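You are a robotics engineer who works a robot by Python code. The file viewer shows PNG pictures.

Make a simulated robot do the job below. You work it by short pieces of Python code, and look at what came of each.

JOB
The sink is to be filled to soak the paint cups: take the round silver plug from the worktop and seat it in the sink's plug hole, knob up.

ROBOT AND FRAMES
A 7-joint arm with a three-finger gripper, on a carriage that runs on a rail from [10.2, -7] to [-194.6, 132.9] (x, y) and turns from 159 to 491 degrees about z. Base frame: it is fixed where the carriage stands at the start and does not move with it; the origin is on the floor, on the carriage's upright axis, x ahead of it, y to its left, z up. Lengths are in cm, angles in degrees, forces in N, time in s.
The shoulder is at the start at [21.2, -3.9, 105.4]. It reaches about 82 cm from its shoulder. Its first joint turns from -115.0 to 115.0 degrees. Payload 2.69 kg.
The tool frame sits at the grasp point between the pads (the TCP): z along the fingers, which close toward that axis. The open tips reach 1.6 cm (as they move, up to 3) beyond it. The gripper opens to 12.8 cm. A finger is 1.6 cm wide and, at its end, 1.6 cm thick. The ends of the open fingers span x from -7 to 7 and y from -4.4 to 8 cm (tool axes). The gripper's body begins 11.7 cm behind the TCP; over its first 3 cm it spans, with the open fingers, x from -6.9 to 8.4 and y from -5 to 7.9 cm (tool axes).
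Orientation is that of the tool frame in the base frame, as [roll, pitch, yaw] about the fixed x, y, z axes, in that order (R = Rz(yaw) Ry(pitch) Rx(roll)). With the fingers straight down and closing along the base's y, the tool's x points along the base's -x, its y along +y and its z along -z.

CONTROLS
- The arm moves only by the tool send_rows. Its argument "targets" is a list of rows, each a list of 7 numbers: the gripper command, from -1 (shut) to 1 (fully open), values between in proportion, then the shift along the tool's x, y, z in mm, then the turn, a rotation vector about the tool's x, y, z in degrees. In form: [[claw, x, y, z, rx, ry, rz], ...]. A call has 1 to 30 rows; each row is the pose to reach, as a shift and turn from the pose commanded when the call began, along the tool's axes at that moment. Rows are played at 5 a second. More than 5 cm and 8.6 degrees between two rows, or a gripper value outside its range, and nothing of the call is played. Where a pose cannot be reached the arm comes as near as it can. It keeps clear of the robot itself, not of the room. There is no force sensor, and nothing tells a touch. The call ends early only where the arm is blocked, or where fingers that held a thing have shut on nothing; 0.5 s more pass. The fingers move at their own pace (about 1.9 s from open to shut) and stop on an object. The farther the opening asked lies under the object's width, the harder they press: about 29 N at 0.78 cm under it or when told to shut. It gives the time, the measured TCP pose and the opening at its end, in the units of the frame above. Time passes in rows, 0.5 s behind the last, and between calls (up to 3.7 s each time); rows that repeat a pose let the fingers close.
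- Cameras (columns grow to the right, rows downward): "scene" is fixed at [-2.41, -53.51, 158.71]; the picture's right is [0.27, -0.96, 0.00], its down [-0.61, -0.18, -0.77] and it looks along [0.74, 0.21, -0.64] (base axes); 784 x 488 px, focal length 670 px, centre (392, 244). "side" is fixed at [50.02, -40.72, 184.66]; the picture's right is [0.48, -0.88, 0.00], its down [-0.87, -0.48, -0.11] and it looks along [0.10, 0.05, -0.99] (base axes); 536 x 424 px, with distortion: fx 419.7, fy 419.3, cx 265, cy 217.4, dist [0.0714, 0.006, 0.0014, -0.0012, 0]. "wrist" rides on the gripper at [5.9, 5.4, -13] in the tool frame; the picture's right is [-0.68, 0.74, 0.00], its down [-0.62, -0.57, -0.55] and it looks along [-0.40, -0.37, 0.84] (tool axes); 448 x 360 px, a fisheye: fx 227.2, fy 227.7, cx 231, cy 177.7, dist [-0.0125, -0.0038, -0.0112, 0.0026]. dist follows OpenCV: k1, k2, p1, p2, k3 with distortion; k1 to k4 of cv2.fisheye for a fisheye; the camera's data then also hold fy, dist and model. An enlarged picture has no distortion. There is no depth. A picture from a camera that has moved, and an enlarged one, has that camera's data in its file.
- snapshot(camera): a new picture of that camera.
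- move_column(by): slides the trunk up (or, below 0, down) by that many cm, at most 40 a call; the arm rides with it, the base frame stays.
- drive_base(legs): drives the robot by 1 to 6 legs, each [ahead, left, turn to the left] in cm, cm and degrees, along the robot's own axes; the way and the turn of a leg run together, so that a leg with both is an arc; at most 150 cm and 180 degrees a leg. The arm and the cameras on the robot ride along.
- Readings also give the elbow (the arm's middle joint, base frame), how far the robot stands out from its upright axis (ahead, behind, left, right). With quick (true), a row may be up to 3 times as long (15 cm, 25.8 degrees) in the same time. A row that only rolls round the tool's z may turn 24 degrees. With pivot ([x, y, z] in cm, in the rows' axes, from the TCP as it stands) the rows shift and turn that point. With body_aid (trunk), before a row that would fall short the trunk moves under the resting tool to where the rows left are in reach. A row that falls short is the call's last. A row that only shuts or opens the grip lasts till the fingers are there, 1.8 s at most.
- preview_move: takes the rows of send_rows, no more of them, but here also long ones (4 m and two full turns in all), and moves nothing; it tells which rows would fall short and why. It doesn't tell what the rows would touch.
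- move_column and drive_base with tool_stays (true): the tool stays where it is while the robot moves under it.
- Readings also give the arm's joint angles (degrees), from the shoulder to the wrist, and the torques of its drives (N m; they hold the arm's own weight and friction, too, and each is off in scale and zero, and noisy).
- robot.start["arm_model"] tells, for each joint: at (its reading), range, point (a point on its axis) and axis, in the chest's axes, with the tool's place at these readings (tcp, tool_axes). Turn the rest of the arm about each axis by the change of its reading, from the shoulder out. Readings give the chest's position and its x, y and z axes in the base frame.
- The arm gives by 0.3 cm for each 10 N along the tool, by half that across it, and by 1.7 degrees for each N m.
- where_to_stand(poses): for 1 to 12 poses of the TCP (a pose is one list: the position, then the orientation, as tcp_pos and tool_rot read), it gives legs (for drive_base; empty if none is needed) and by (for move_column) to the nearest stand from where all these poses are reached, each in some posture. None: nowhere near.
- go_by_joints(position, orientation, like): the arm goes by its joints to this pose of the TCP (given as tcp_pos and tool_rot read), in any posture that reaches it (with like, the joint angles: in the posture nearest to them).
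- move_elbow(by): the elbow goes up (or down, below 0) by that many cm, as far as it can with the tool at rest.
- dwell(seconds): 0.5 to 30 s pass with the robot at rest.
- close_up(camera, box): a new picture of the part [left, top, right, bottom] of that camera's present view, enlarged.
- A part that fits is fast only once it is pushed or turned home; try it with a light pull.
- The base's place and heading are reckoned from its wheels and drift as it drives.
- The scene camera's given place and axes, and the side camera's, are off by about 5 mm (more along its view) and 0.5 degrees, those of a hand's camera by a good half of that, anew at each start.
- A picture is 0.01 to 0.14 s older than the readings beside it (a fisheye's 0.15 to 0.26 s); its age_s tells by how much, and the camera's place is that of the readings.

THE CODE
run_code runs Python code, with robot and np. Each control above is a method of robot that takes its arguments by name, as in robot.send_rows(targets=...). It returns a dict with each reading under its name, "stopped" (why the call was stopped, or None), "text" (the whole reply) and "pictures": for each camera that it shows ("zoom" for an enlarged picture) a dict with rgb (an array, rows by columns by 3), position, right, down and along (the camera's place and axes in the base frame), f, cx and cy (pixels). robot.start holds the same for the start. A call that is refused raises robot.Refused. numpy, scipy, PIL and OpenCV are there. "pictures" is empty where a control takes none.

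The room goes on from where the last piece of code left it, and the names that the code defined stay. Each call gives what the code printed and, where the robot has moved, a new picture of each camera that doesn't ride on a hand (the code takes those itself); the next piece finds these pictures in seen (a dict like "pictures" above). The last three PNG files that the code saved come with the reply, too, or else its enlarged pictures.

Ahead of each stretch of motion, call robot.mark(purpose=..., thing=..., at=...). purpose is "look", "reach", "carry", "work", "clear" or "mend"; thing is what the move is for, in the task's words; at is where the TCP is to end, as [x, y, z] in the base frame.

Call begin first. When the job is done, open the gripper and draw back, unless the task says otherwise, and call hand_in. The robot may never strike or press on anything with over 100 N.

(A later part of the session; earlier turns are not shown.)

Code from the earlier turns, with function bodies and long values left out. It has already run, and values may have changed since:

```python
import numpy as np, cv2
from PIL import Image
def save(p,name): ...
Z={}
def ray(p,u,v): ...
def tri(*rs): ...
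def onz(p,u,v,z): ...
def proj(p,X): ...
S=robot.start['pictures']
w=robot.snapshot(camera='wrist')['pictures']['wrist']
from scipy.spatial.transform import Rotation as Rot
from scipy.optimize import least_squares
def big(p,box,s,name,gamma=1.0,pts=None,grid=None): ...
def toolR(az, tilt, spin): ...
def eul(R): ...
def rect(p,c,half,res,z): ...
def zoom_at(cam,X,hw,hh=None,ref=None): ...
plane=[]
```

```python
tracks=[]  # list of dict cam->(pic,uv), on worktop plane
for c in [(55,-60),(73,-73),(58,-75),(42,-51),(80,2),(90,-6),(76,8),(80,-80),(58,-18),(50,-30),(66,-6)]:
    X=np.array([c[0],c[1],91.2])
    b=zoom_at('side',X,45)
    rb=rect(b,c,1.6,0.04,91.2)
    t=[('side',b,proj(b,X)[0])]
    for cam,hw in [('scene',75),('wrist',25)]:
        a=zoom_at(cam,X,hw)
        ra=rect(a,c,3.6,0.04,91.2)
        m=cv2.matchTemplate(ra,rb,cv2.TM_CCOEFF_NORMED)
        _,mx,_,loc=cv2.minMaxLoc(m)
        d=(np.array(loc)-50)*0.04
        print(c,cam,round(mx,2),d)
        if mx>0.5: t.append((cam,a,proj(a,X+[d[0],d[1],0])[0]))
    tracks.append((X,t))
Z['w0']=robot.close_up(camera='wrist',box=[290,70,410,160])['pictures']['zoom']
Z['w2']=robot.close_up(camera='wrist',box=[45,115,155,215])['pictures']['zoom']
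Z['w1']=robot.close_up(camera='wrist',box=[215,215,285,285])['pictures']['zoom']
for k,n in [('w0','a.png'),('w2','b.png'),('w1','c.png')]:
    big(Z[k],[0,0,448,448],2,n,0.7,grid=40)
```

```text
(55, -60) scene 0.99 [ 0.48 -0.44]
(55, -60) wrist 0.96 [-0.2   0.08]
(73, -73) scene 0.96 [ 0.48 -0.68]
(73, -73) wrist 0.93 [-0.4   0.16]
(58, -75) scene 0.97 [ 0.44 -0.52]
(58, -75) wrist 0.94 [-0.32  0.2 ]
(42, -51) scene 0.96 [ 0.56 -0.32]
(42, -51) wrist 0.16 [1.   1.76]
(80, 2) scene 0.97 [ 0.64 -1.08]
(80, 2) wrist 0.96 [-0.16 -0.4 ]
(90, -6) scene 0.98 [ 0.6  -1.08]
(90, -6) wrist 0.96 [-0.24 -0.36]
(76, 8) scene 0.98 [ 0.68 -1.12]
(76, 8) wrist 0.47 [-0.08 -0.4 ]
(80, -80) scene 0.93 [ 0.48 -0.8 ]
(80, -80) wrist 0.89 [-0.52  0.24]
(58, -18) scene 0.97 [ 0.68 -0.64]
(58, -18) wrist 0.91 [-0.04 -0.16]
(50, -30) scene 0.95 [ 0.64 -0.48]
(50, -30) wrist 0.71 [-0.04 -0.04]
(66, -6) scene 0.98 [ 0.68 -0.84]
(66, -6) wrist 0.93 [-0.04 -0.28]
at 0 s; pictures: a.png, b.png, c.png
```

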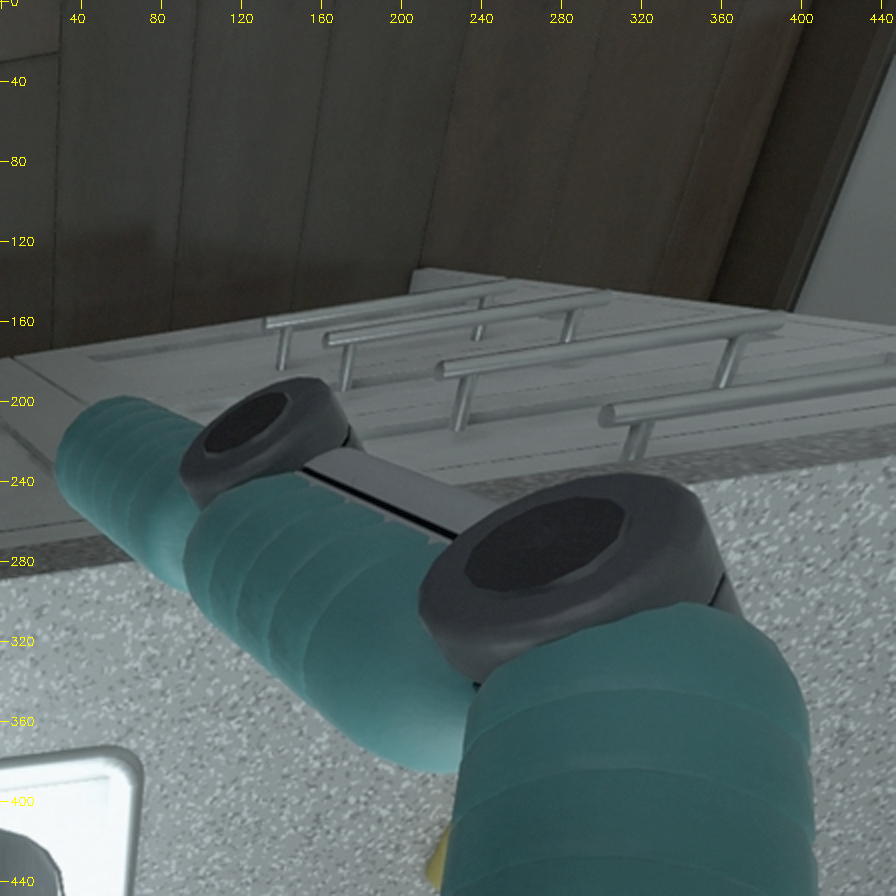

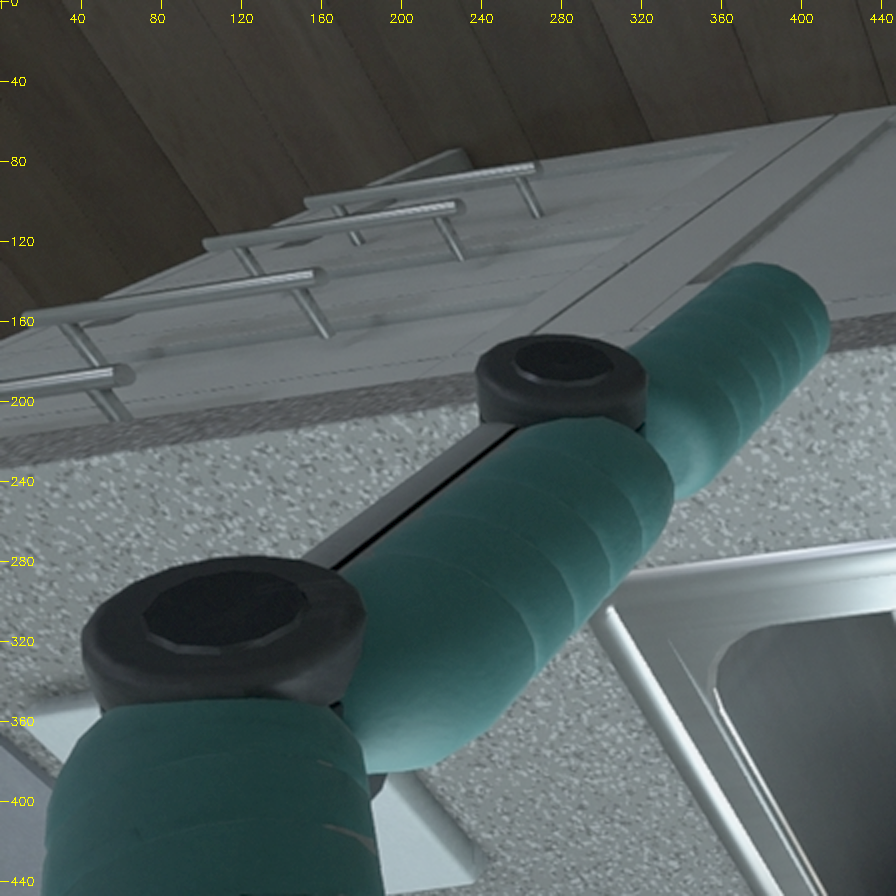

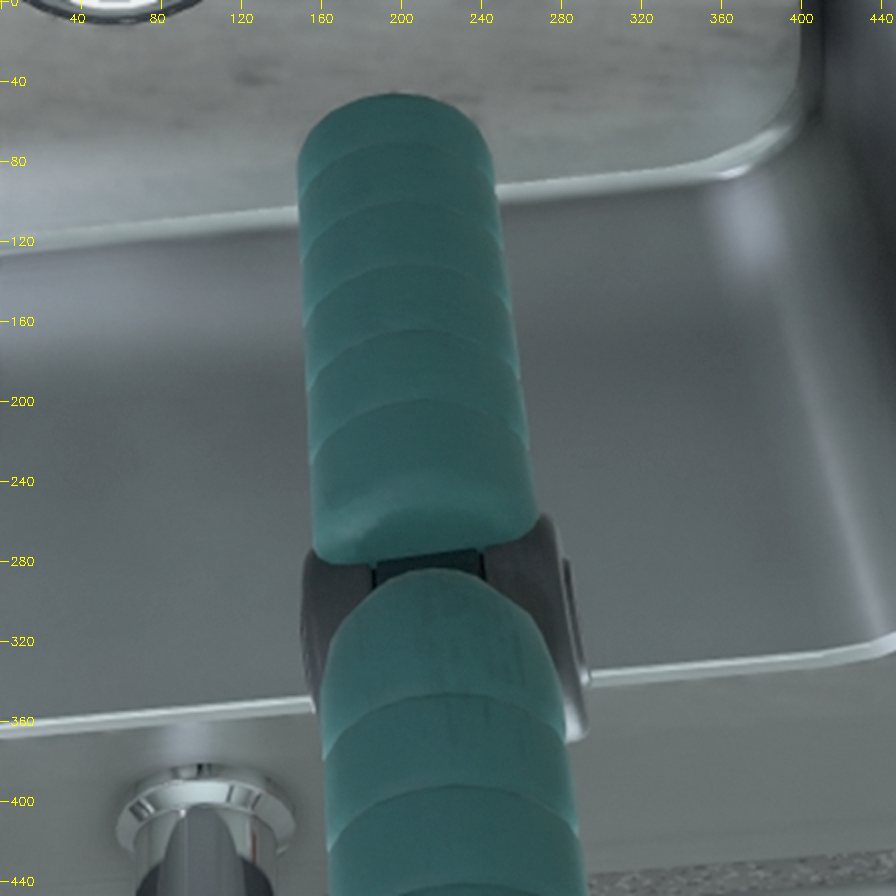

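```python
def pose(r): return np.array(r['tcp_pos'],float),Rot.from_euler('xyz',r['tool_rot'],degrees=True).as_matrix()
def corr(p,c):
    q=dict(p);M=np.stack([p['right'],p['down'],p['along']],1)
    q['position']=p['position']+M@c[:3]
    M2=M@Rot.from_rotvec(np.radians(c[3:6])).as_matrix()
    q['right'],q['down'],q['along']=M2.T
    return q
FA=np.radians([90,210,330])
def h2(x,y,s=2,o=(0,0)): return np.array([x/s-.5+o[0],y/s-.5+o[1]])
P0=pose(robot.start)
# (cam,pic,pose,state,finger,pin,uv)
pins=[('scene',Z['g1'],P0,0,1,0,h2(768,293)),('scene',Z['g1'],P0,0,1,1,h2(810,474)),
('scene',Z['g1'],P0,0,2,0,h2(377,587)),('scene',Z['g1'],P0,0,2,1,h2(445,778)),
('scene',Z['g1'],P0,0,0,0,h2(22,371)),('scene',Z['g1'],P0,0,0,1,h2(99,549)),
('scene',Z['g3'],P0,0,1,0,h2(498,407,2,(200,0))),('scene',Z['g3'],P0,0,1,1,h2(561,684,2,(200,0))),
('side',Z['g2'],P0,0,1,0,h2(619,198)),('side',Z['g2'],P0,0,1,1,h2(694,263)),
('side',Z['g2'],P0,0,2,0,h2(301,726)),('side',Z['g2'],P0,0,2,1,h2(400,747)),
('wrist',Z['w0'],P0,0,0,0,h2(546,544)),('wrist',Z['w0'],P0,0,0,1,h2(245,423)),
('wrist',Z['w2'],P0,0,2,0,h2(226,608)),('wrist',Z['w2'],P0,0,2,1,h2(564,359))]
def pinpt(P,f,r,z,w,campos):
    a=FA[f];c=P[0]+P[1]@np.array([r*np.cos(a),r*np.sin(a),z]);t=P[1]@np.array([-np.sin(a),np.cos(a),0])
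    return c+t*w*np.sign(t@(campos-c))
def rres(p,uv,X):
    o,d=ray(p,*uv);v=X-o;e=v-d*(v@d)
    return e
free=[(np.array([78.8,-36.3,74.5]),[('scene',Z['sh'],h2(609,437,3,(190,90))),('side',Z['dh'],np.array([272.3,207.7])),('wrist',Z['wh'],h2(463,457))]),
      (np.array([65.5,-67.5,94.1]),[('scene',Z['sp'],h2(676,212,3,(190,100))),('side',Z['dp'],h2(600,500,4,(150,85))),('wrist',Z['wp'],h2(474,477))])]
CI={'scene':0,'side':1,'wrist':2}
def BA(nst=1):
    def unpack(x):
        C=x[:18].reshape(3,6);zw=x[18];w=x[19];F=x[20:20+4*nst].reshape(nst,2,2);i=20+4*nst
        T=x[i:i+2*len(tracks)].reshape(-1,2);Fr=x[i+2*len(tracks):].reshape(-1,3)
        return C,zw,w,F,T,Fr
    def res(x):
        C,zw,w,F,T,Fr=unpack(x)
        r=[C[0]/[.4,.4,.8,.4,.4,.4],C[1]/[.4,.4,.8,.4,.4,.4],C[2]/[.25,.25,.4,.25,.25,.25]]
        for cam,p,P,s,f,k,uv in pins:
            q=corr(p,C[CI[cam]]);r.append(rres(q,uv,pinpt(P,f,F[s,k,0],F[s,k,1],w,q['position']))/0.05)
        for (X,t),xy in zip(tracks,T):
            for cam,p,uv in t: r.append(rres(corr(p,C[CI[cam]]),uv,np.array([xy[0],xy[1],zw]))/(0.08 if cam=='wrist' else 0.03))
        for (X,t),Y in zip(free,Fr):
            for cam,p,uv in t: r.append(rres(corr(p,C[CI[cam]]),uv,Y)/(0.08 if cam=='wrist' else 0.04))
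        return np.concatenate(r)
    x0=np.concatenate([np.zeros(18),[91.2,1.1],np.tile([8,-6,8,-2],nst),np.ravel([X[:2] for X,t in tracks]),np.ravel([X for X,t in free])])
    s=least_squares(res,x0)
    sd=np.sqrt(np.diag(np.linalg.inv(s.jac.T@s.jac)))
    print('rms',np.sqrt(np.mean(s.fun**2)),'max',np.abs(s.fun).max())
    return unpack(s.x),unpack(sd)
(C,zw,wp,F,T,Fr),sd=BA()
print(C,zw,wp,F,Fr,sep='\n');print('sd',sd[1],sd[5])
def cc(cam,p): return corr(p,C[CI[cam]])
def circ(c,r,n=48,R=np.eye(3)):
    a=np.linspace(0,2*np.pi,n,endpoint=False);return np.array(c)+(np.stack([r*np.cos(a),r*np.sin(a),0*a],1))@R.T
# plug profile: circles about the known axis
K=Fr[1]
def fitc(pts,p,ax):
    def res(x): return [np.linalg.norm(onz(p,*uv,x[1])[:2]-ax[:2])-x[0] for uv in pts]
    s=least_squares(res,[1,ax[2]-1]);return s.x,np.abs(s.fun).max()
sp=cc('scene',Z['sp']);o=(190,100)
for n,pts in dict(rimtop=[(78,290),(77,385),(175,145),(400,65),(1030,275),(1155,580),(700,828),(400,757)],rimbot=[(700,877),(530,850),(270,725),(950,835)],bevel=[(183,375),(440,108),(270,170),(350,608),(680,727),(1020,610)],stembase=[(527,380),(645,463),(718,410),(570,440)],knobtop=[(620,113),(545,150),(830,245),(770,160),(700,335),(590,312),(525,240)],knoblow=[(500,270),(550,335),(640,375),(720,378),(800,345)]).items():
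    print(n,fitc([h2(*q,3,o) for q in pts],sp,K))
sh=cc('scene',Z['sh']);o=(190,90)
for n,pts in dict(outer=[(66,440),(640,836),(1152,440),(580,56),(290,748),(980,740)],black=[(245,440),(640,697),(973,430),(580,178)],cap=[(370,410),(620,245),(850,420),(630,585)]).items():
    print(n,fitc([h2(*q,3,o) for q in pts],sh,Fr[0]))
def tipc(P,r,z): return [circ(P[0]+P[1]@np.array([r*np.cos(a),r*np.sin(a),z]),0.8,24,P[1]) for a in FA]
big(Z['g1'],[0,0,500,488],2,'a.png',0.7,pts=[(proj(cc('scene',Z['g1']),c),(255,0,0)) for c in tipc(P0,7.2,1.6)])
big(Z['w1'],[0,0,448,448],2,'b.png',0.7,pts=[(proj(cc('wrist',Z['w1']),c),(255,0,0)) for c in tipc(P0,7.2,1.6)])
```

```text
rms 0.3892622882589699 max 1.7946072091532983
[[ 0.3   0.16  0.02  0.04 -0.62 -0.01]
 [-0.21 -0.17  0.48  0.01  0.14  0.12]
 [ 0.14  0.1  -0.09 -0.1   0.11 -0.08]]
91.37090237927053
0.8606971023682053
[[[ 7.96 -6.76]
  [ 7.86 -2.59]]]
[[ 79.   -35.82  74.44]
 [ 65.6  -67.12  93.81]]
sd 0.384823040237293 [[0.24 0.23 0.49]
 [0.17 0.41 0.38]]
rimtop (array([ 3.35, 91.79]), np.float64(0.052680300706427374))
rimbot (array([ 3.19, 91.21]), np.float64(0.007794323401964842))
bevel (array([ 2.71, 92.03]), np.float64(0.05465498997731544))
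stembase (array([ 0.58, 92.15]), np.float64(0.02565675938595957))
knobtop (array([ 0.97, 93.69]), np.float64(0.0654148882772998))
knoblow (array([ 0.97, 93.29]), np.float64(0.0747820016880607))
outer (array([ 4.56, 74.5 ]), np.float64(0.027352226657758827))
black (array([ 3.05, 74.52]), np.float64(0.009051760368882888))
cap (array([ 2.  , 74.75]), np.float64(0.008918855095098266))
at 0 s; pictures: a.png, b.png
```

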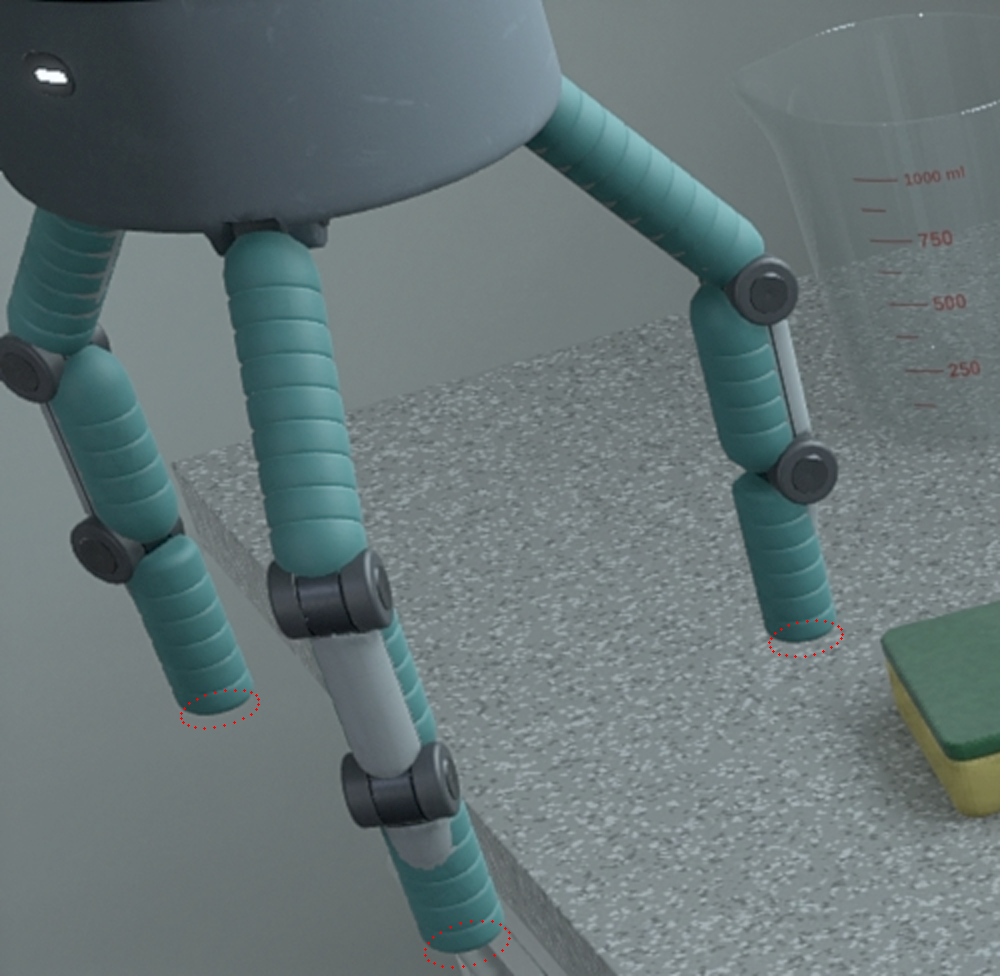

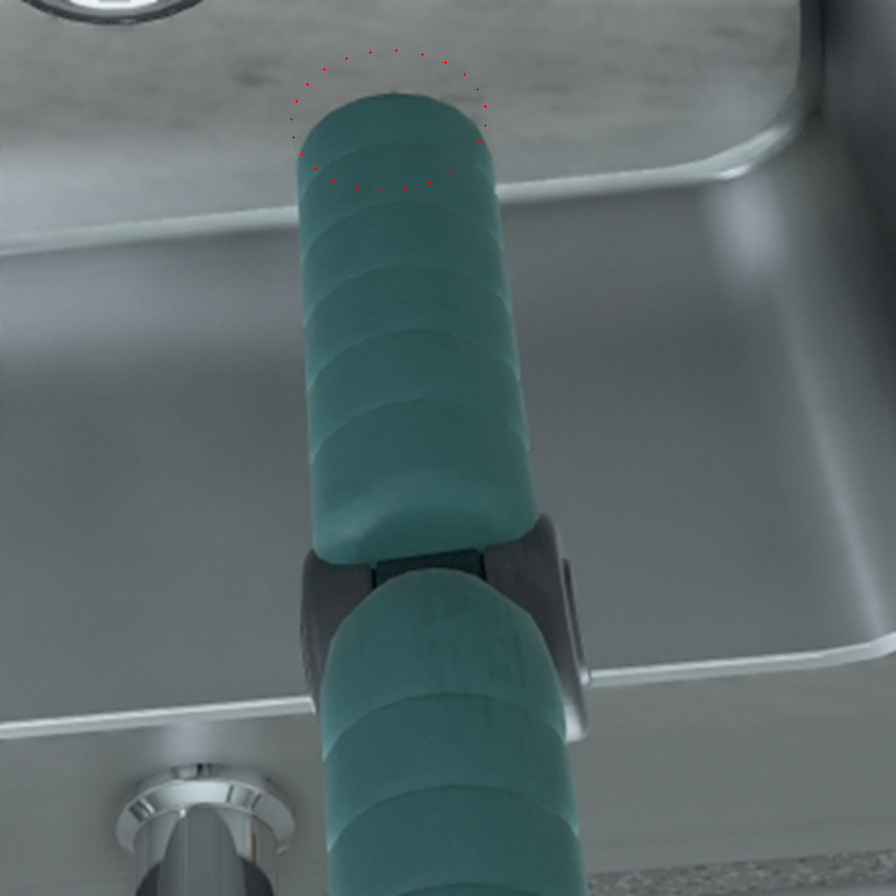

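```python
KN=np.array([65.6,-67.12,93.5])
Rg=toolR(-47.3,19,72.7)
robot.mark(purpose='reach',thing='round silver plug',at=[float(v) for v in KN-Rg[:,2]*2.0])
r=robot.drive_base(legs=[[10.05,-6.87,0],[0,0,-42]])
print(r['text'])
if not r['stopped']:
    r=robot.move_column(by=13,tool_stays=True)
    print(r['text'])
```

```text
clock: 3.1
tcp_pos: [42.88, -43.6, 120.68]
tool_rot: [179.8, 0.1, 136.8]
finger_gap: 12.81
joint angles: [14.5, -13.4, 10.4, 53.2, -68.5, 157.9, -69.6]
joint torques: [-0.8, -0.36, -10.27, -6.24, -0.04, 0.12, 0.01]
elbow: [28.91, -30.18, 134.91]
trunk travel left (down, up): [-69.1, 29.9]
robot x, y, heading: [9.86, -6.65, -43.1]
stands out: [57.2, 267.4, 23.7, 53.2]
chest position: [9.97, -7.0, 107.39]
chest axes: [[0.7295, -0.684, 0.0], [0.684, 0.7295, 0.0003], [-0.0002, -0.0003, 1.0]]
clock: 5.7
tcp_pos: [42.93, -43.59, 120.51]
tool_rot: [179.8, 0.0, 136.8]
finger_gap: 12.81
joint angles: [14.4, -13.6, 1.7, 98.2, -29.0, 95.9, -29.8]
joint torques: [-0.33, -0.4, -9.49, -8.43, -0.13, 0.16, -0.07]
elbow: [25.88, -27.15, 149.14]
trunk travel left (down, up): [-82.1, 16.9]
robot x, y, heading: [9.86, -6.65, -43.0]
stands out: [57.2, 267.4, 23.8, 53.2]
chest position: [10.04, -6.74, 120.52]
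chest axes: [[0.7296, -0.6839, 0.0001], [0.6839, 0.7296, 0.0], [0.0, 0.0, 1.0]]
at 6 s; pictures: scene, side
```

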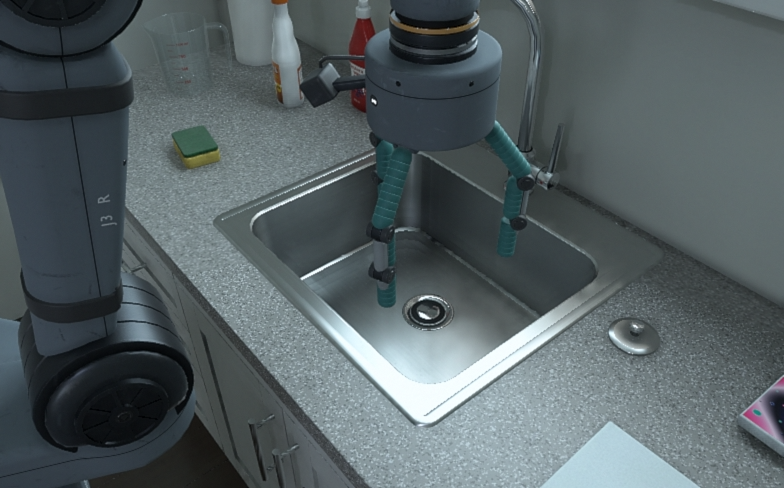

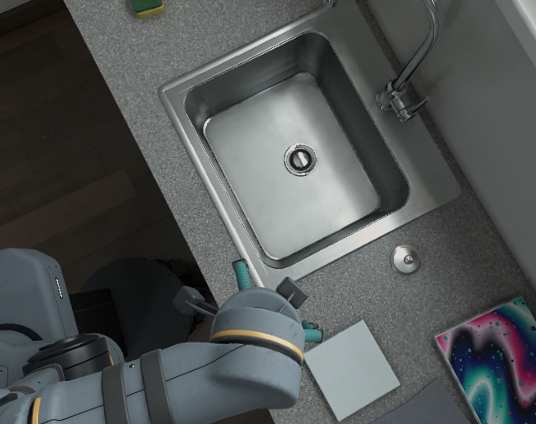

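```python
r1=r;P1=pose(r1)
Z['h1']=robot.close_up(camera='scene',box=[350,165,550,315])['pictures']['zoom']
Z['h2']=robot.close_up(camera='side',box=[165,245,335,360])['pictures']['zoom']
Z['h3']=robot.close_up(camera='scene',box=[285,20,515,165])['pictures']['zoom']
big(Z['h1'],[0,0,784,488],2,'a.png',0.7,grid=40)
big(Z['h2'],[0,0,536,421],2,'b.png',0.7,grid=40)
big(Z['h3'],[0,0,784,488],2,'c.png',0.7,grid=40)
W1=robot.snapshot(camera='wrist')['pictures']['wrist']
def rows_for(P,poses,g):
    p0,R0=P;out=[]
    gs=np.broadcast_to(g,(len(poses),))
    for (p,R),gg in zip(poses,gs):
        out.append([float(gg)]+[float(v) for v in R0.T@(p-p0)*10]+[float(v) for v in Rot.from_matrix(R0.T@R).as_rotvec(degrees=True)])
    return out
for t in [14,15,16,17,18,19,20]:
    Rg=toolR(-47.3,t,72.7)
    print(t,robot.preview_move(targets=rows_for(P1,[(KN-Rg[:,2]*7,Rg),(KN-Rg[:,2]*2,Rg)],0))['text'])
```

```text
14 would fall short: row 2 (row 2: the arm is stretched; short by 1.3 cm and 0.0 degrees; no clear posture reaches the last pose from here; it does with the tool turned by [-14.0, 4.0, -3.0] degrees about the base axes; with body_aid the robot looks for a place from which the rows are in reach)
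15 every row is in reach
16 every row is in reach
17 every row is in reach
18 every row is in reach
19 every row is in reach
20 every row is in reach
at 6 s; pictures: scene, side, a.png, b.png, c.png
```

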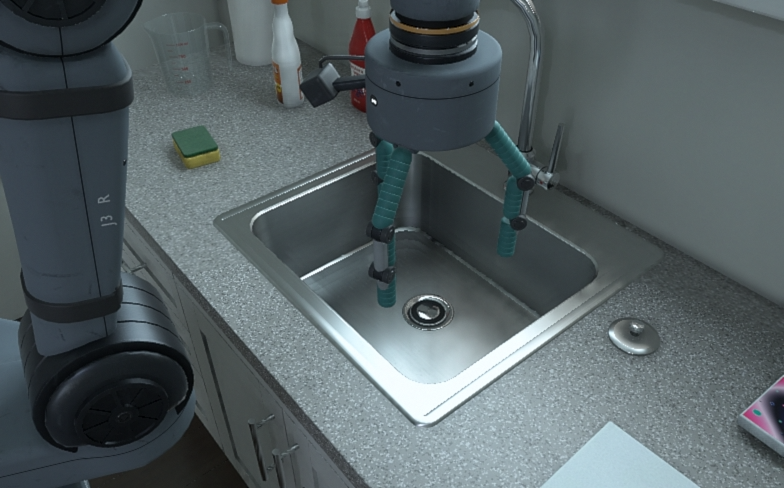

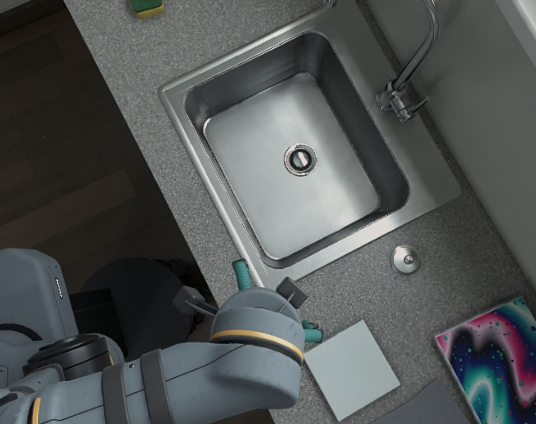

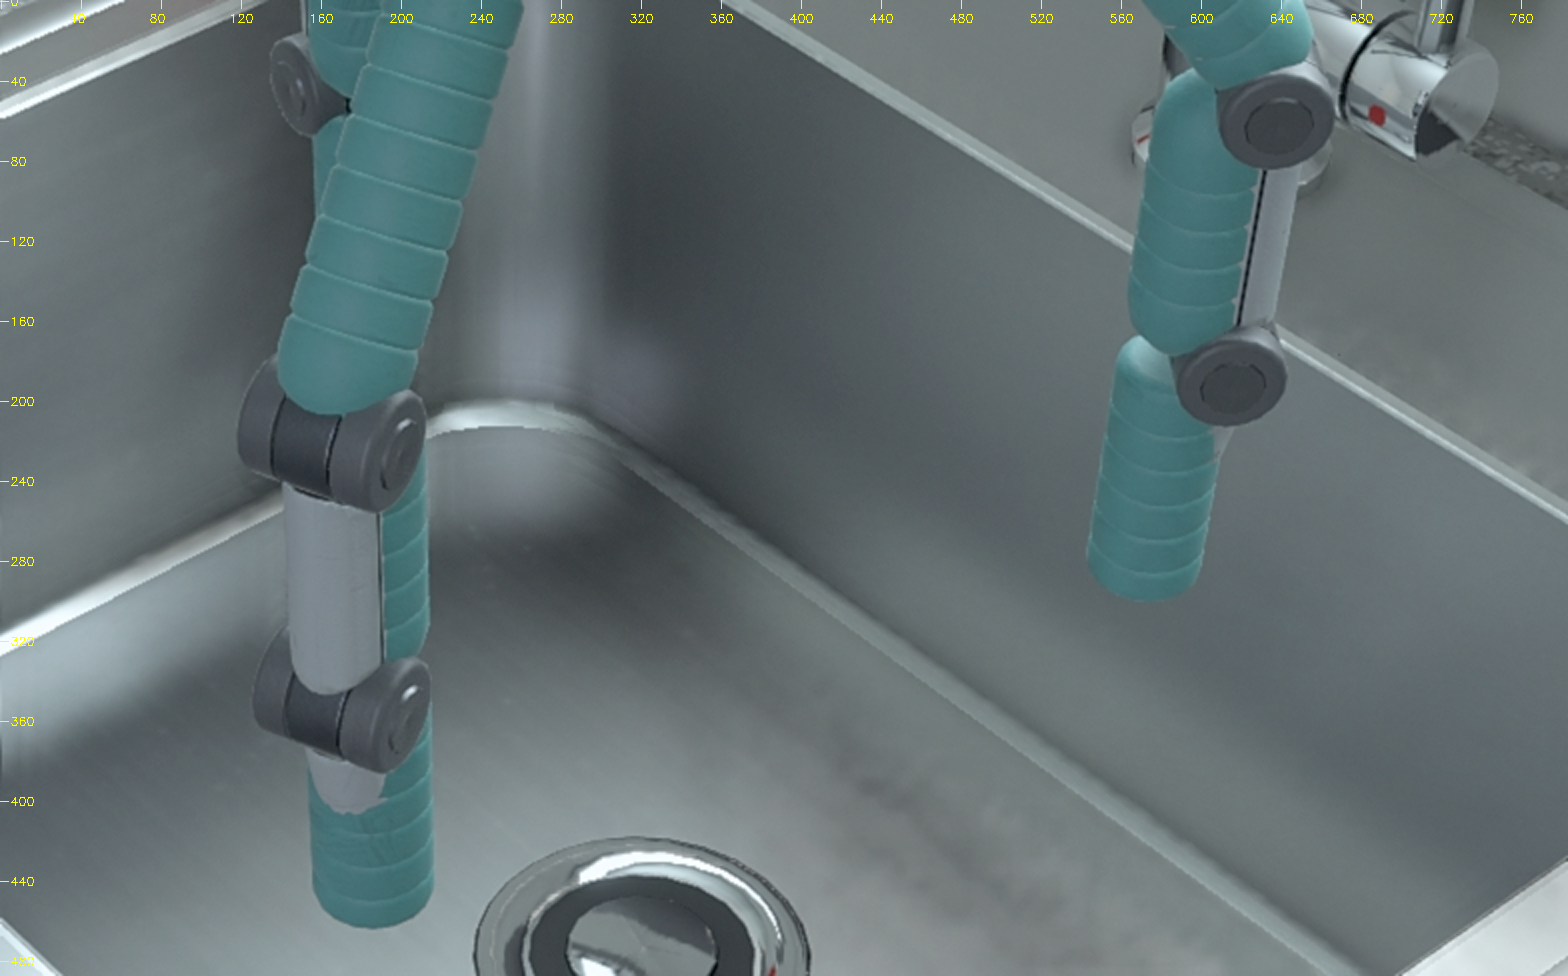

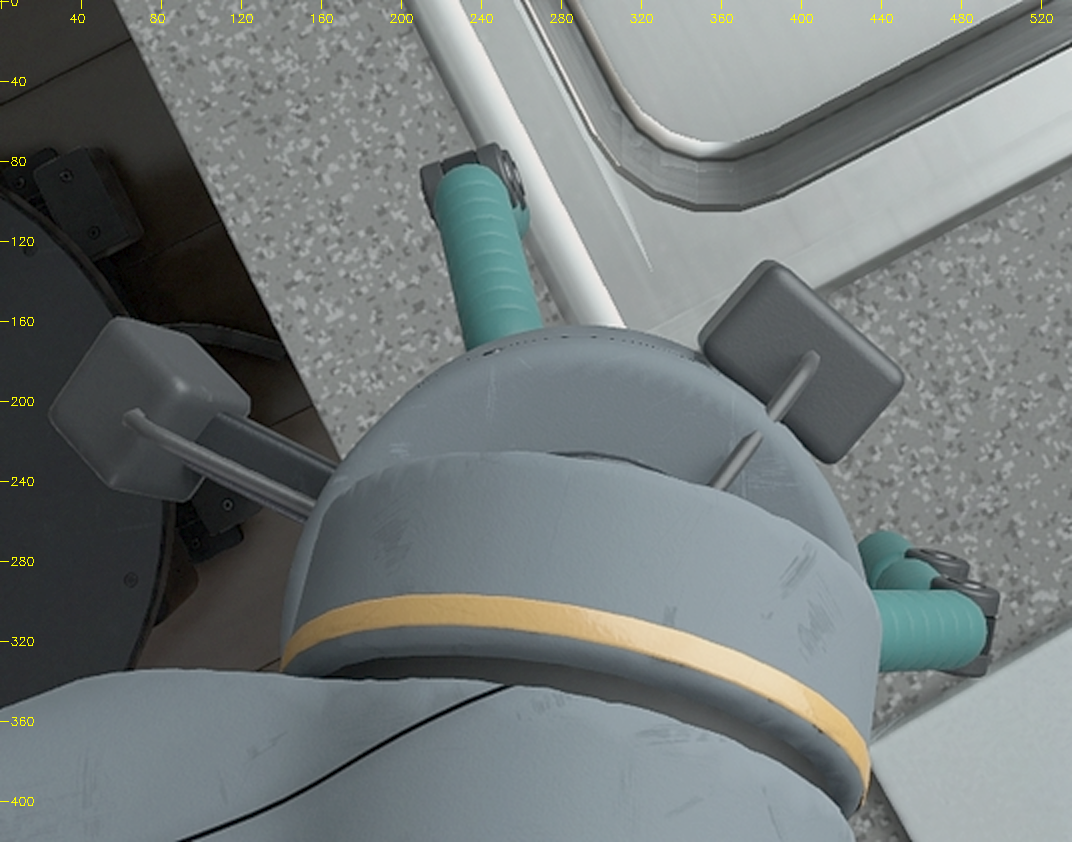

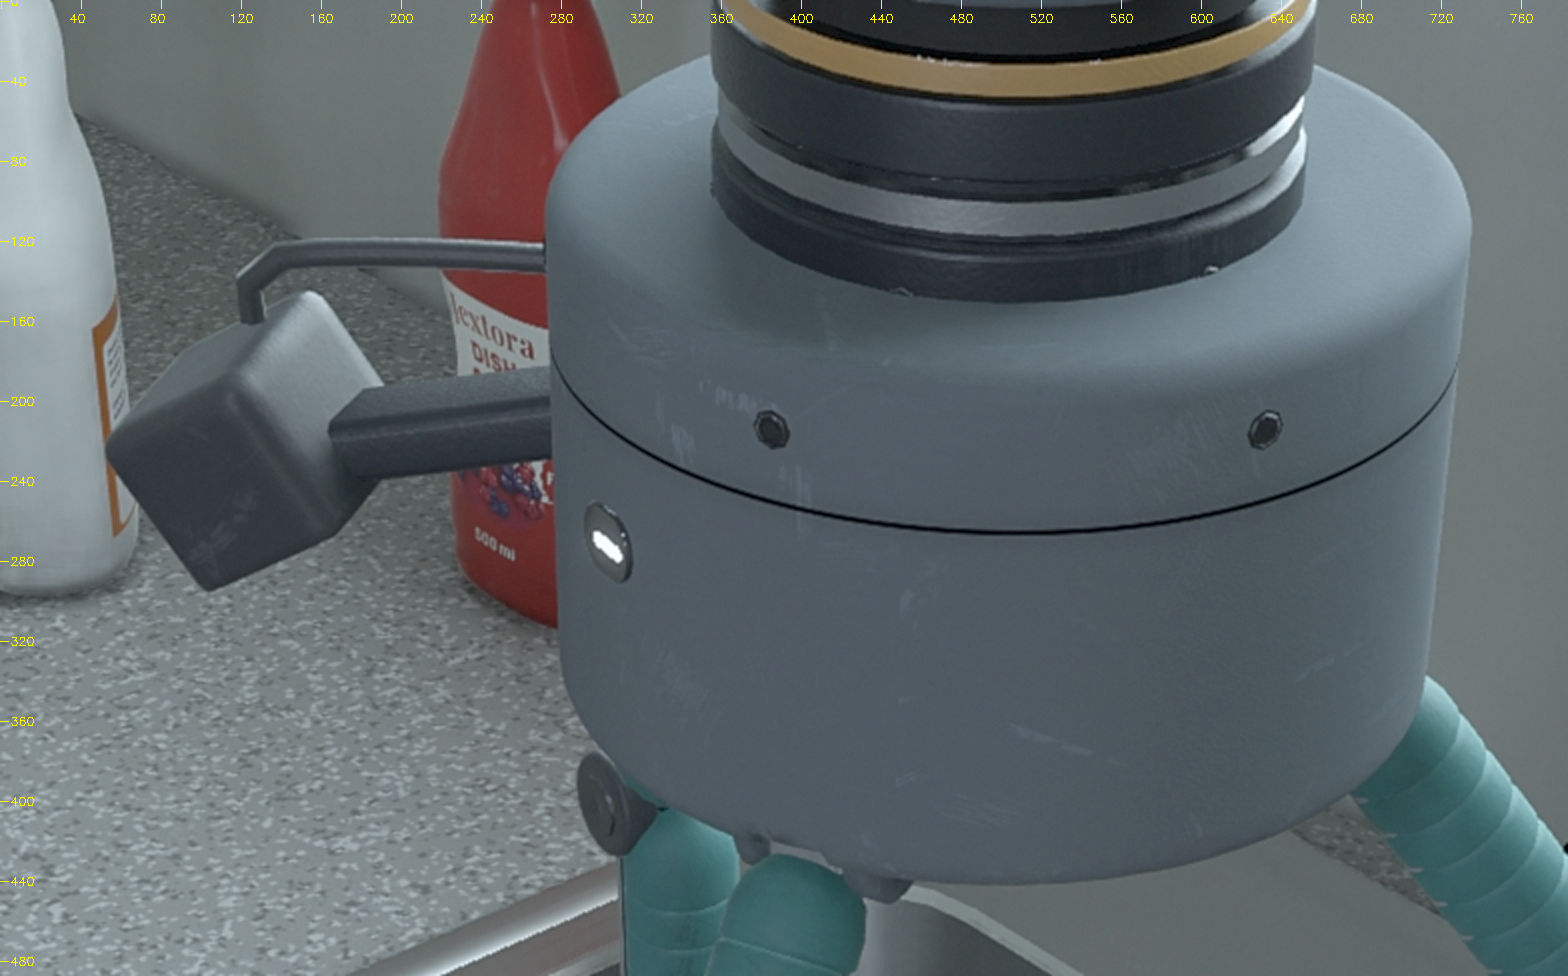

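```python
# stations: pose reading, drifted?, finger state index
ST=[(P0,0,0),(P1,1,0)]
PINS=[(cam,p,0,f,k,uv) for cam,p,P,s,f,k,uv in pins]
PINS+=[('scene',Z['h1'],1,1,0,h2(1279,124)),('scene',Z['h1'],1,1,1,h2(1233,387)),('scene',Z['h1'],1,2,0,h2(402,453)),('scene',Z['h1'],1,2,1,h2(406,718)),('scene',Z['h1'],1,0,1,h2(290,89)),('scene',Z['h3'],1,0,0,h2(595,808)),('side',Z['h2'],1,0,0,h2(513,177)),('side',Z['h2'],1,1,0,h2(966,588)),('side',Z['h2'],1,1,1,h2(936,558))]
TR=[(X,[(cam,p,0,uv) for cam,p,uv in t]) for X,t in tracks]
FR=[(X,[(cam,p,0,uv) for cam,p,uv in t]) for X,t in free]
TRref=[t[0][1] for X,t in tracks]
def add_wrist_tracks(st,Wfull,Tw=None,minc=0.6):
    for (X,t),b,xy in zip(TR,TRref,T):
        Xc=np.array([xy[0],xy[1],zw])
        u,v=proj(Wfull,Xc)[0]
        dd=Xc-Wfull['position'];dd/=np.linalg.norm(dd)
        if not(20<u<428 and 20<v<340) or dd@Wfull['along']<0.55: continue
        hw=int(np.clip(227*5/np.linalg.norm(Xc-Wfull['position']),25,60))
        a=zoom_at('wrist',Xc,hw,ref=Wfull)
        ac=cc('wrist',a)
        if Tw is not None: ac=movecam(ac,Tw)
        rb=rect(cc('side',b),xy,1.6,0.04,zw);ra=rect(ac,xy,3.6,0.04,zw)
        m=cv2.matchTemplate(ra,rb,cv2.TM_CCOEFF_NORMED);_,mx,_,loc=cv2.minMaxLoc(m);d=(np.array(loc)-50)*0.04
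        print(X[:2],round(mx,2),d)
        if mx>minc: t.append(('wrist',a,st,proj(ac,Xc+[d[0],d[1],0])[0]))
def movecam(p,Tw):
    R,t=Tw;q=dict(p);q['position']=R@p['position']+t
    for k in('right','down','along'): q[k]=R@p[k]
    return q
def stT(k,D,N):
    P,dr,_=ST[k]
    R=Rot.from_rotvec(np.radians(N[k,3:])).as_matrix();t=P[0]+N[k,:3]-R@P[0]
    if dr:
        c=np.array([10.,-6.8,0]);Rd=Rot.from_euler('z',D[2],degrees=True).as_matrix();td=c+[D[0],D[1],0]-Rd@c
        R,t=Rd@R,Rd@t+td
    return R,t
def BA2():
    global C,zw,wp,F,T,Fr,D,N,SD
    nst=max(s[2] for s in ST)+1;ns=len(ST)
    sizes=[18,1,1,4*nst,2*len(TR),3*len(FR),3,6*ns]
    def unpack(x):
        a=np.split(x,np.cumsum(sizes)[:-1])
        return a[0].reshape(3,6),a[1][0],a[2][0],a[3].reshape(nst,2,2),a[4].reshape(-1,2),a[5].reshape(-1,3),a[6],a[7].reshape(ns,6)
    def res(x):
        C,zw,w,F,T,Fr,D,N=unpack(x)
        r=[C[0]/[.4,.4,.8,.4,.4,.4],C[1]/[.4,.4,.8,.4,.4,.4],C[2]/[.25,.25,.4,.25,.25,.25],D/[.4,.4,1.0],(N/[.08,.08,.08,.12,.12,.12]).ravel()]
        Ts=[stT(k,D,N) for k in range(ns)]
        def camq(cam,p,st):
            q=corr(p,C[CI[cam]]);return movecam(q,Ts[st]) if cam=='wrist' else q
        for cam,p,st,f,k,uv in PINS:
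            q=camq(cam,p,st);P,_,s=ST[st];R,t=Ts[st]
            r.append(rres(q,uv,pinpt((R@P[0]+t,R@P[1]),f,F[s,k,0],F[s,k,1],w,q['position']))/0.04)
        for (X,t),xy in zip(TR,T):
            for cam,p,st,uv in t: r.append(rres(camq(cam,p,st),uv,np.array([xy[0],xy[1],zw]))/(0.05 if cam=='wrist' else 0.03))
        for (X,t),Y in zip(FR,Fr):
            for cam,p,st,uv in t: r.append(rres(camq(cam,p,st),uv,Y)/(0.06 if cam=='wrist' else 0.04))
        return np.concatenate(r)
    x0=np.concatenate([C.ravel(),[zw,wp],np.tile([8,-6,8,-2],nst),np.ravel([X[:2] for X,t in TR]),np.ravel([X for X,t in FR]),np.zeros(3+6*ns)])
    s=least_squares(res,x0)
    SD=unpack(np.sqrt(np.diag(np.linalg.inv(s.jac.T@s.jac))))
    C,zw,wp,F,T,Fr,D,N=unpack(s.x)
    print('rms',np.sqrt(np.mean(s.fun**2)),'max',np.abs(s.fun).max())
    print('C',C,'zw',zw,'F',F,'Fr',Fr,'D',D,'N',N,sep='\n');print('sd',SD[1],SD[5],SD[6])
def w2r(X):
    c=np.array([10.,-6.8,0]);Rd=Rot.from_euler('z',D[2],degrees=True).as_matrix()
    return Rd.T@(X-c-[D[0],D[1],0])+c
add_wrist_tracks(1,W1)
BA2()
print('in reading frame: hole',w2r(Fr[0]),'knob top',w2r(Fr[1]))
```

```text
[ 55. -60.] 0.98 [-0.28 -0.08]
[ 73. -73.] 0.98 [-0.36 -0.04]
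[ 58. -75.] 0.98 [-0.32 -0.04]
[ 42. -51.] 0.98 [-0.2  -0.08]
[ 80. -80.] 0.95 [-0.4  -0.04]
[ 50. -30.] 0.94 [-0.2  -0.12]
rms 0.5320354964142276 max 2.30303859966412
C
[[ 0.36  0.09  0.03  0.01 -0.66  0.01]
 [-0.21 -0.24  0.49 -0.04  0.11  0.11]
 [ 0.13  0.09 -0.08 -0.14  0.21 -0.1 ]]
zw
91.40339170588008
F
[[[ 7.94 -6.78]
  [ 7.84 -2.61]]]
Fr
[[ 78.95 -35.79  74.45]
 [ 65.59 -67.09  93.8 ]]
D
[-0.04  0.12  0.1 ]
N
[[-0.01 -0.    0.02 -0.02  0.11 -0.07]
 [-0.    0.   -0.02 -0.1  -0.16 -0.  ]]
sd 0.35937029929680975 [[0.23 0.2  0.44]
 [0.18 0.35 0.35]] [0.14 0.22 0.16]
in reading frame: hole [ 78.94 -36.04  74.45] knob top [ 65.52 -67.31  93.8 ]
at 6 s; pictures: 102_zoom.png, 103_zoom.png, 104_zoom.png
```

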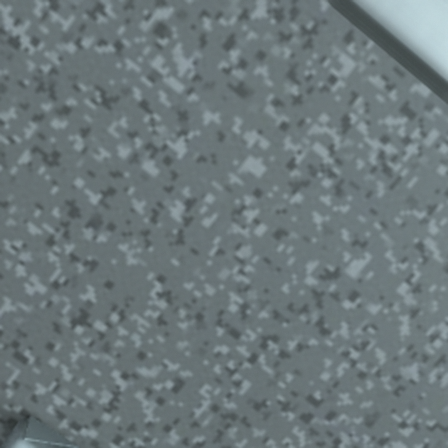

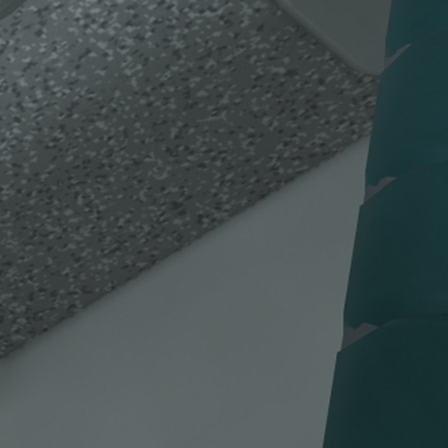

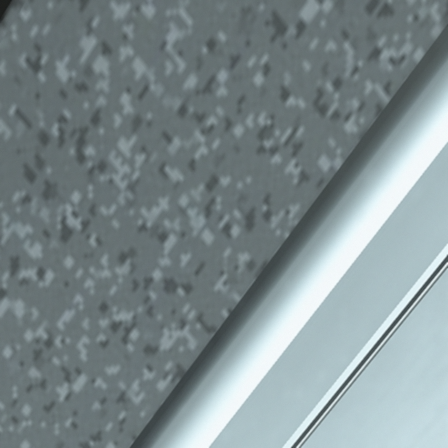

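```python
from scipy.spatial.transform import Slerp
from math import comb
def bez(ctrl,s):
    n=len(ctrl)-1;return sum(comb(n,i)*(1-s)**(n-i)*s**i*np.array(c,float) for i,c in enumerate(ctrl))
def path(ctrl,Ra,Rb,n,rend=0.9,rstart=0.0):
    ss=np.linspace(0,1,400);pts=np.array([bez(ctrl,s) for s in ss])
    L=np.r_[0,np.cumsum(np.linalg.norm(np.diff(pts,axis=0),axis=1))];L/=L[-1]
    sl=Slerp([0,1],Rot.from_matrix([Ra,Rb]));out=[];es=[]
    for i in range(1,n+1):
        u=i/n;e=0.5-0.5*np.cos(np.pi*u);ur=np.clip((u-rstart)/(rend-rstart),0,1)
        out.append((bez(ctrl,np.interp(e,L,ss)),sl(0.5-0.5*np.cos(np.pi*ur)).as_matrix()));es.append(e)
    return out,np.array(es)
KN=w2r(Fr[1])-[0,0,0.3]
Rg=toolR(-47.4,17,72.6)
pre=KN-Rg[:,2]*6.2
ps,es=path([P1[0],P1[0]+[9,-9,-4],pre-Rg[:,2]*9,pre],P1[1],Rg,16)
G0=-1+2*4.0/12.8
rows=rows_for(P1,ps,1+(G0-1)*np.clip(np.arange(1,17)/13,0,1))
print(robot.preview_move(targets=rows)['text'])
robot.mark(purpose='reach',thing='round silver plug',at=[float(v) for v in KN-Rg[:,2]*2.0])
r2=robot.send_rows(targets=rows);print(r2['text'],pre,eul(Rg))
P2=pose(r2);CMD=(pre,Rg)
W2=robot.snapshot(camera='wrist')['pictures']['wrist']
Z['i1']=zoom_at('scene',P2[0]+[0,0,0.5],115)
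Z['i2']=zoom_at('wrist',P2[0]+P2[1][:,2]*3.5,62,62,ref=W2)
big(Z['i1'],[0,0,784,488],2,'a.png',0.7,grid=40)
big(Z['i2'],[0,0,448,448],2,'b.png',0.7,grid=40)
big(W2,[0,0,448,360],2,'c.png',0.7,grid=40)
```

```text
every row is in reach
clock: 9.2
tcp_pos: [64.28, -65.97, 99.5]
tool_rot: [-171.1, 14.5, 163.7]
finger_gap: 3.97
joint angles: [10.2, -7.4, 63.7, 44.1, -18.4, 64.8, -45.8]
joint torques: [0.31, -0.71, -22.08, -8.57, 0.08, -0.65, 0.04]
elbow: [42.8, -42.97, 130.15]
joints allow a turn about the tool's z of: [230.0, -120.0]
trunk travel left (down, up): [-82.1, 16.9]
robot x, y, heading: [9.86, -6.65, -43.0]
stands out: [84.5, 267.4, 23.8, 53.2]
chest position: [10.06, -6.74, 120.52]
chest axes: [[0.7296, -0.6839, -0.0001], [0.6839, 0.7296, -0.0001], [0.0001, 0.0, 1.0]] [ 64.29 -65.98  99.43] [-171.31   14.67  163.72]
at 9 s; pictures: scene, side, a.png, b.png, c.png
```

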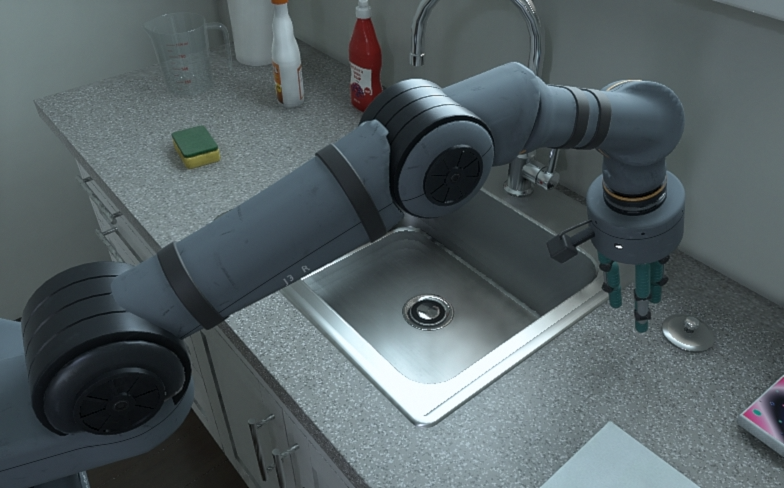

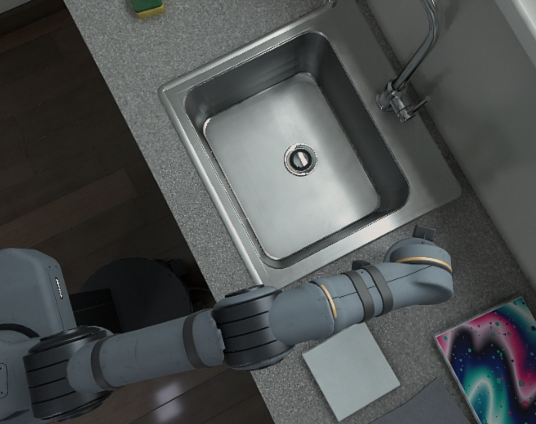

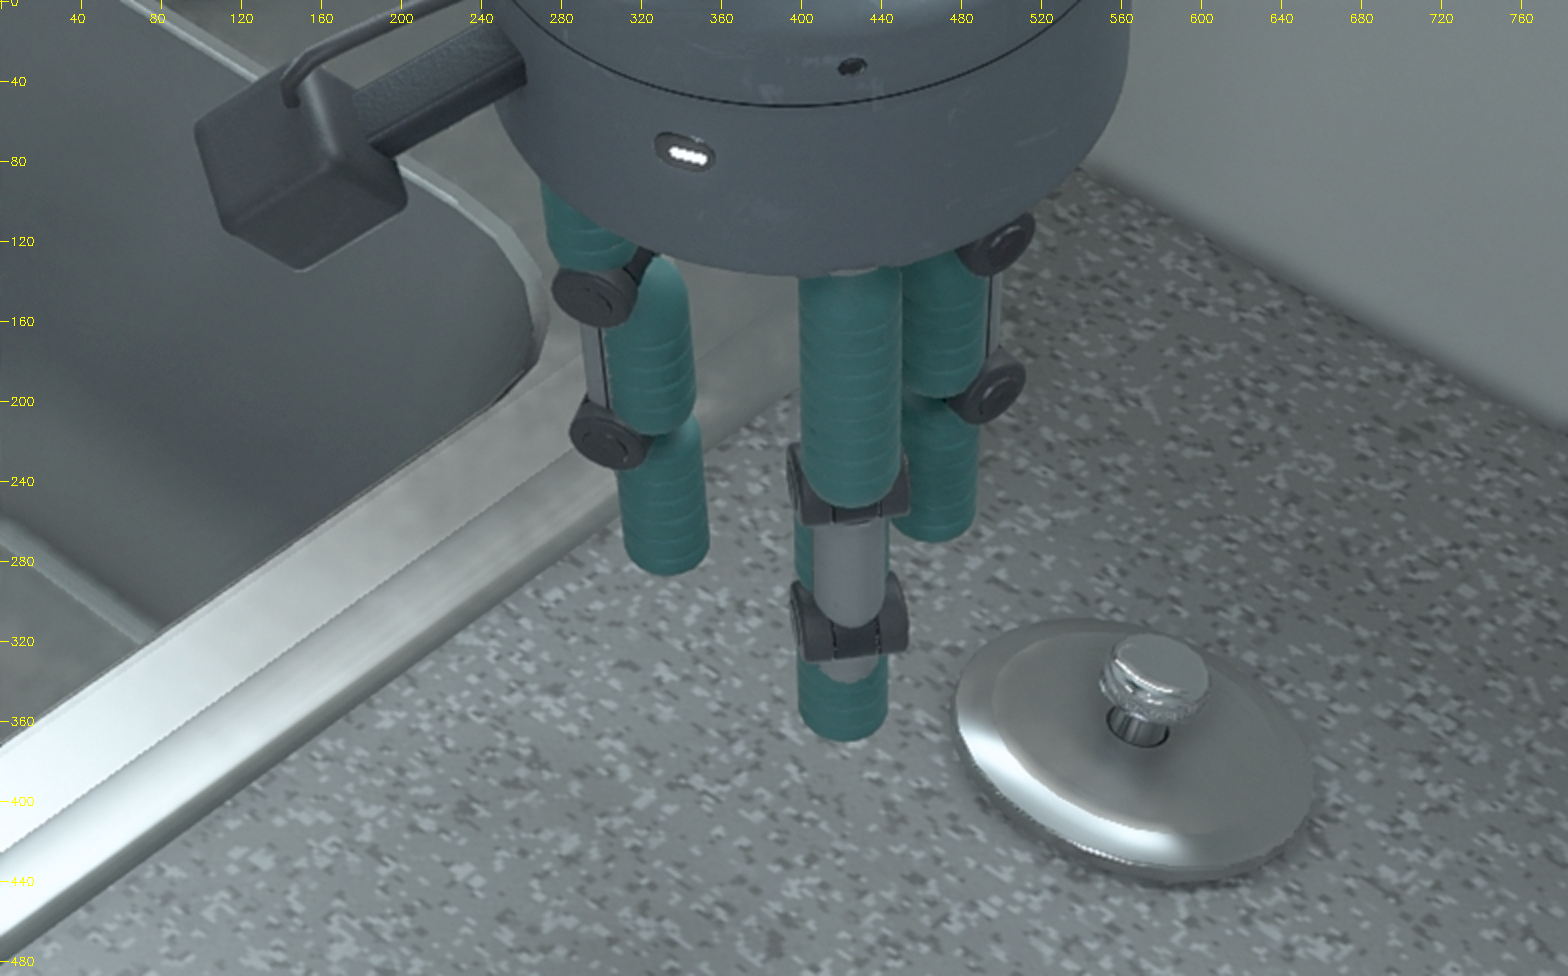

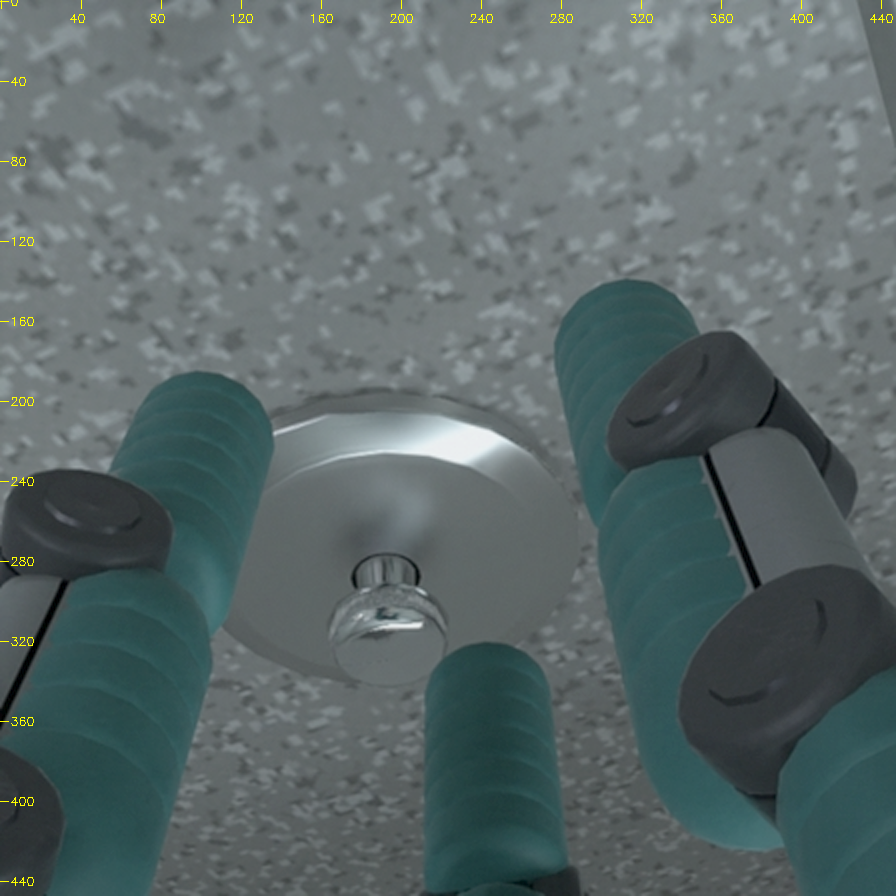

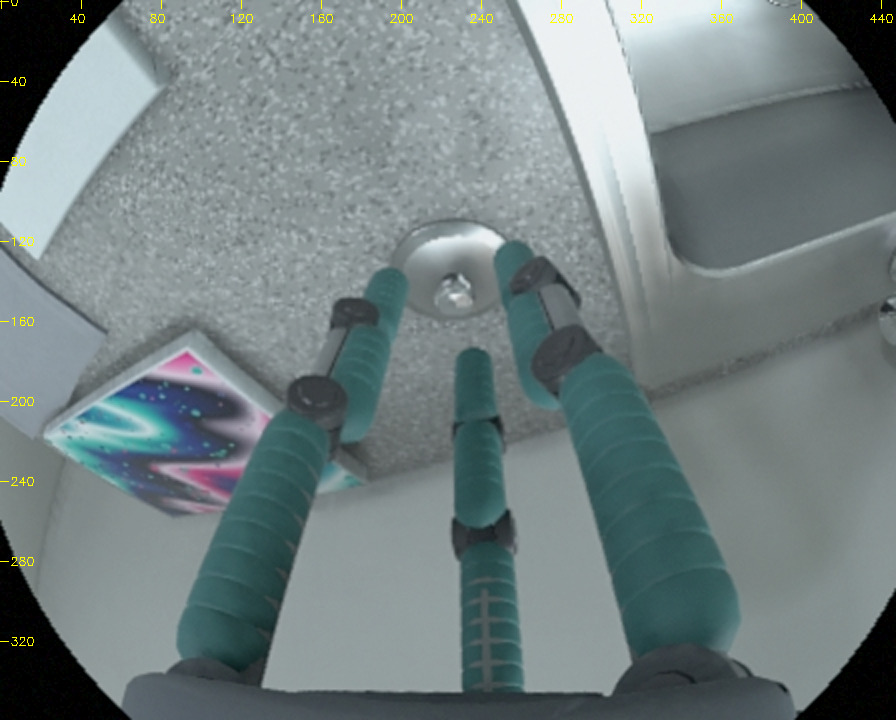

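```python
Z['j1']=robot.close_up(camera='scene',box=[638,298,738,368])['pictures']['zoom']
rr=robot.close_up(camera='wrist',box=[190,100,265,175]);Z['j2']=rr['pictures']['zoom']
print(rr['text'])
Z['j3']=robot.close_up(camera='scene',box=[580,245,720,340])['pictures']['zoom']
big(Z['j1'],[190,100,600,420],3,'a.png',0.7,grid=20)
big(Z['j2'],[0,0,448,448],2,'b.png',0.7,grid=40)
big(Z['j3'],[0,0,784,488],2,'c.png',0.7,grid=40)
print(onz(cc('scene',Z['i1']),*h2(1161,665),93.8), onz(cc('wrist',Z['i2']),*h2(388,645),93.8))
print('lowest tip on the planned path',min(min((p+R@np.array([2.8*np.cos(a),2.8*np.sin(a),3.0]))[2] for a in FA) for p,R in ps))
```

```text
5.66 times; it has an f, cx and cy of its own
[ 68.09 -73.5   93.8 ] [ 67.43 -72.25  93.8 ]
lowest tip on the planned path 96.15129088271964
at 10 s; pictures: a.png, b.png, c.png
```

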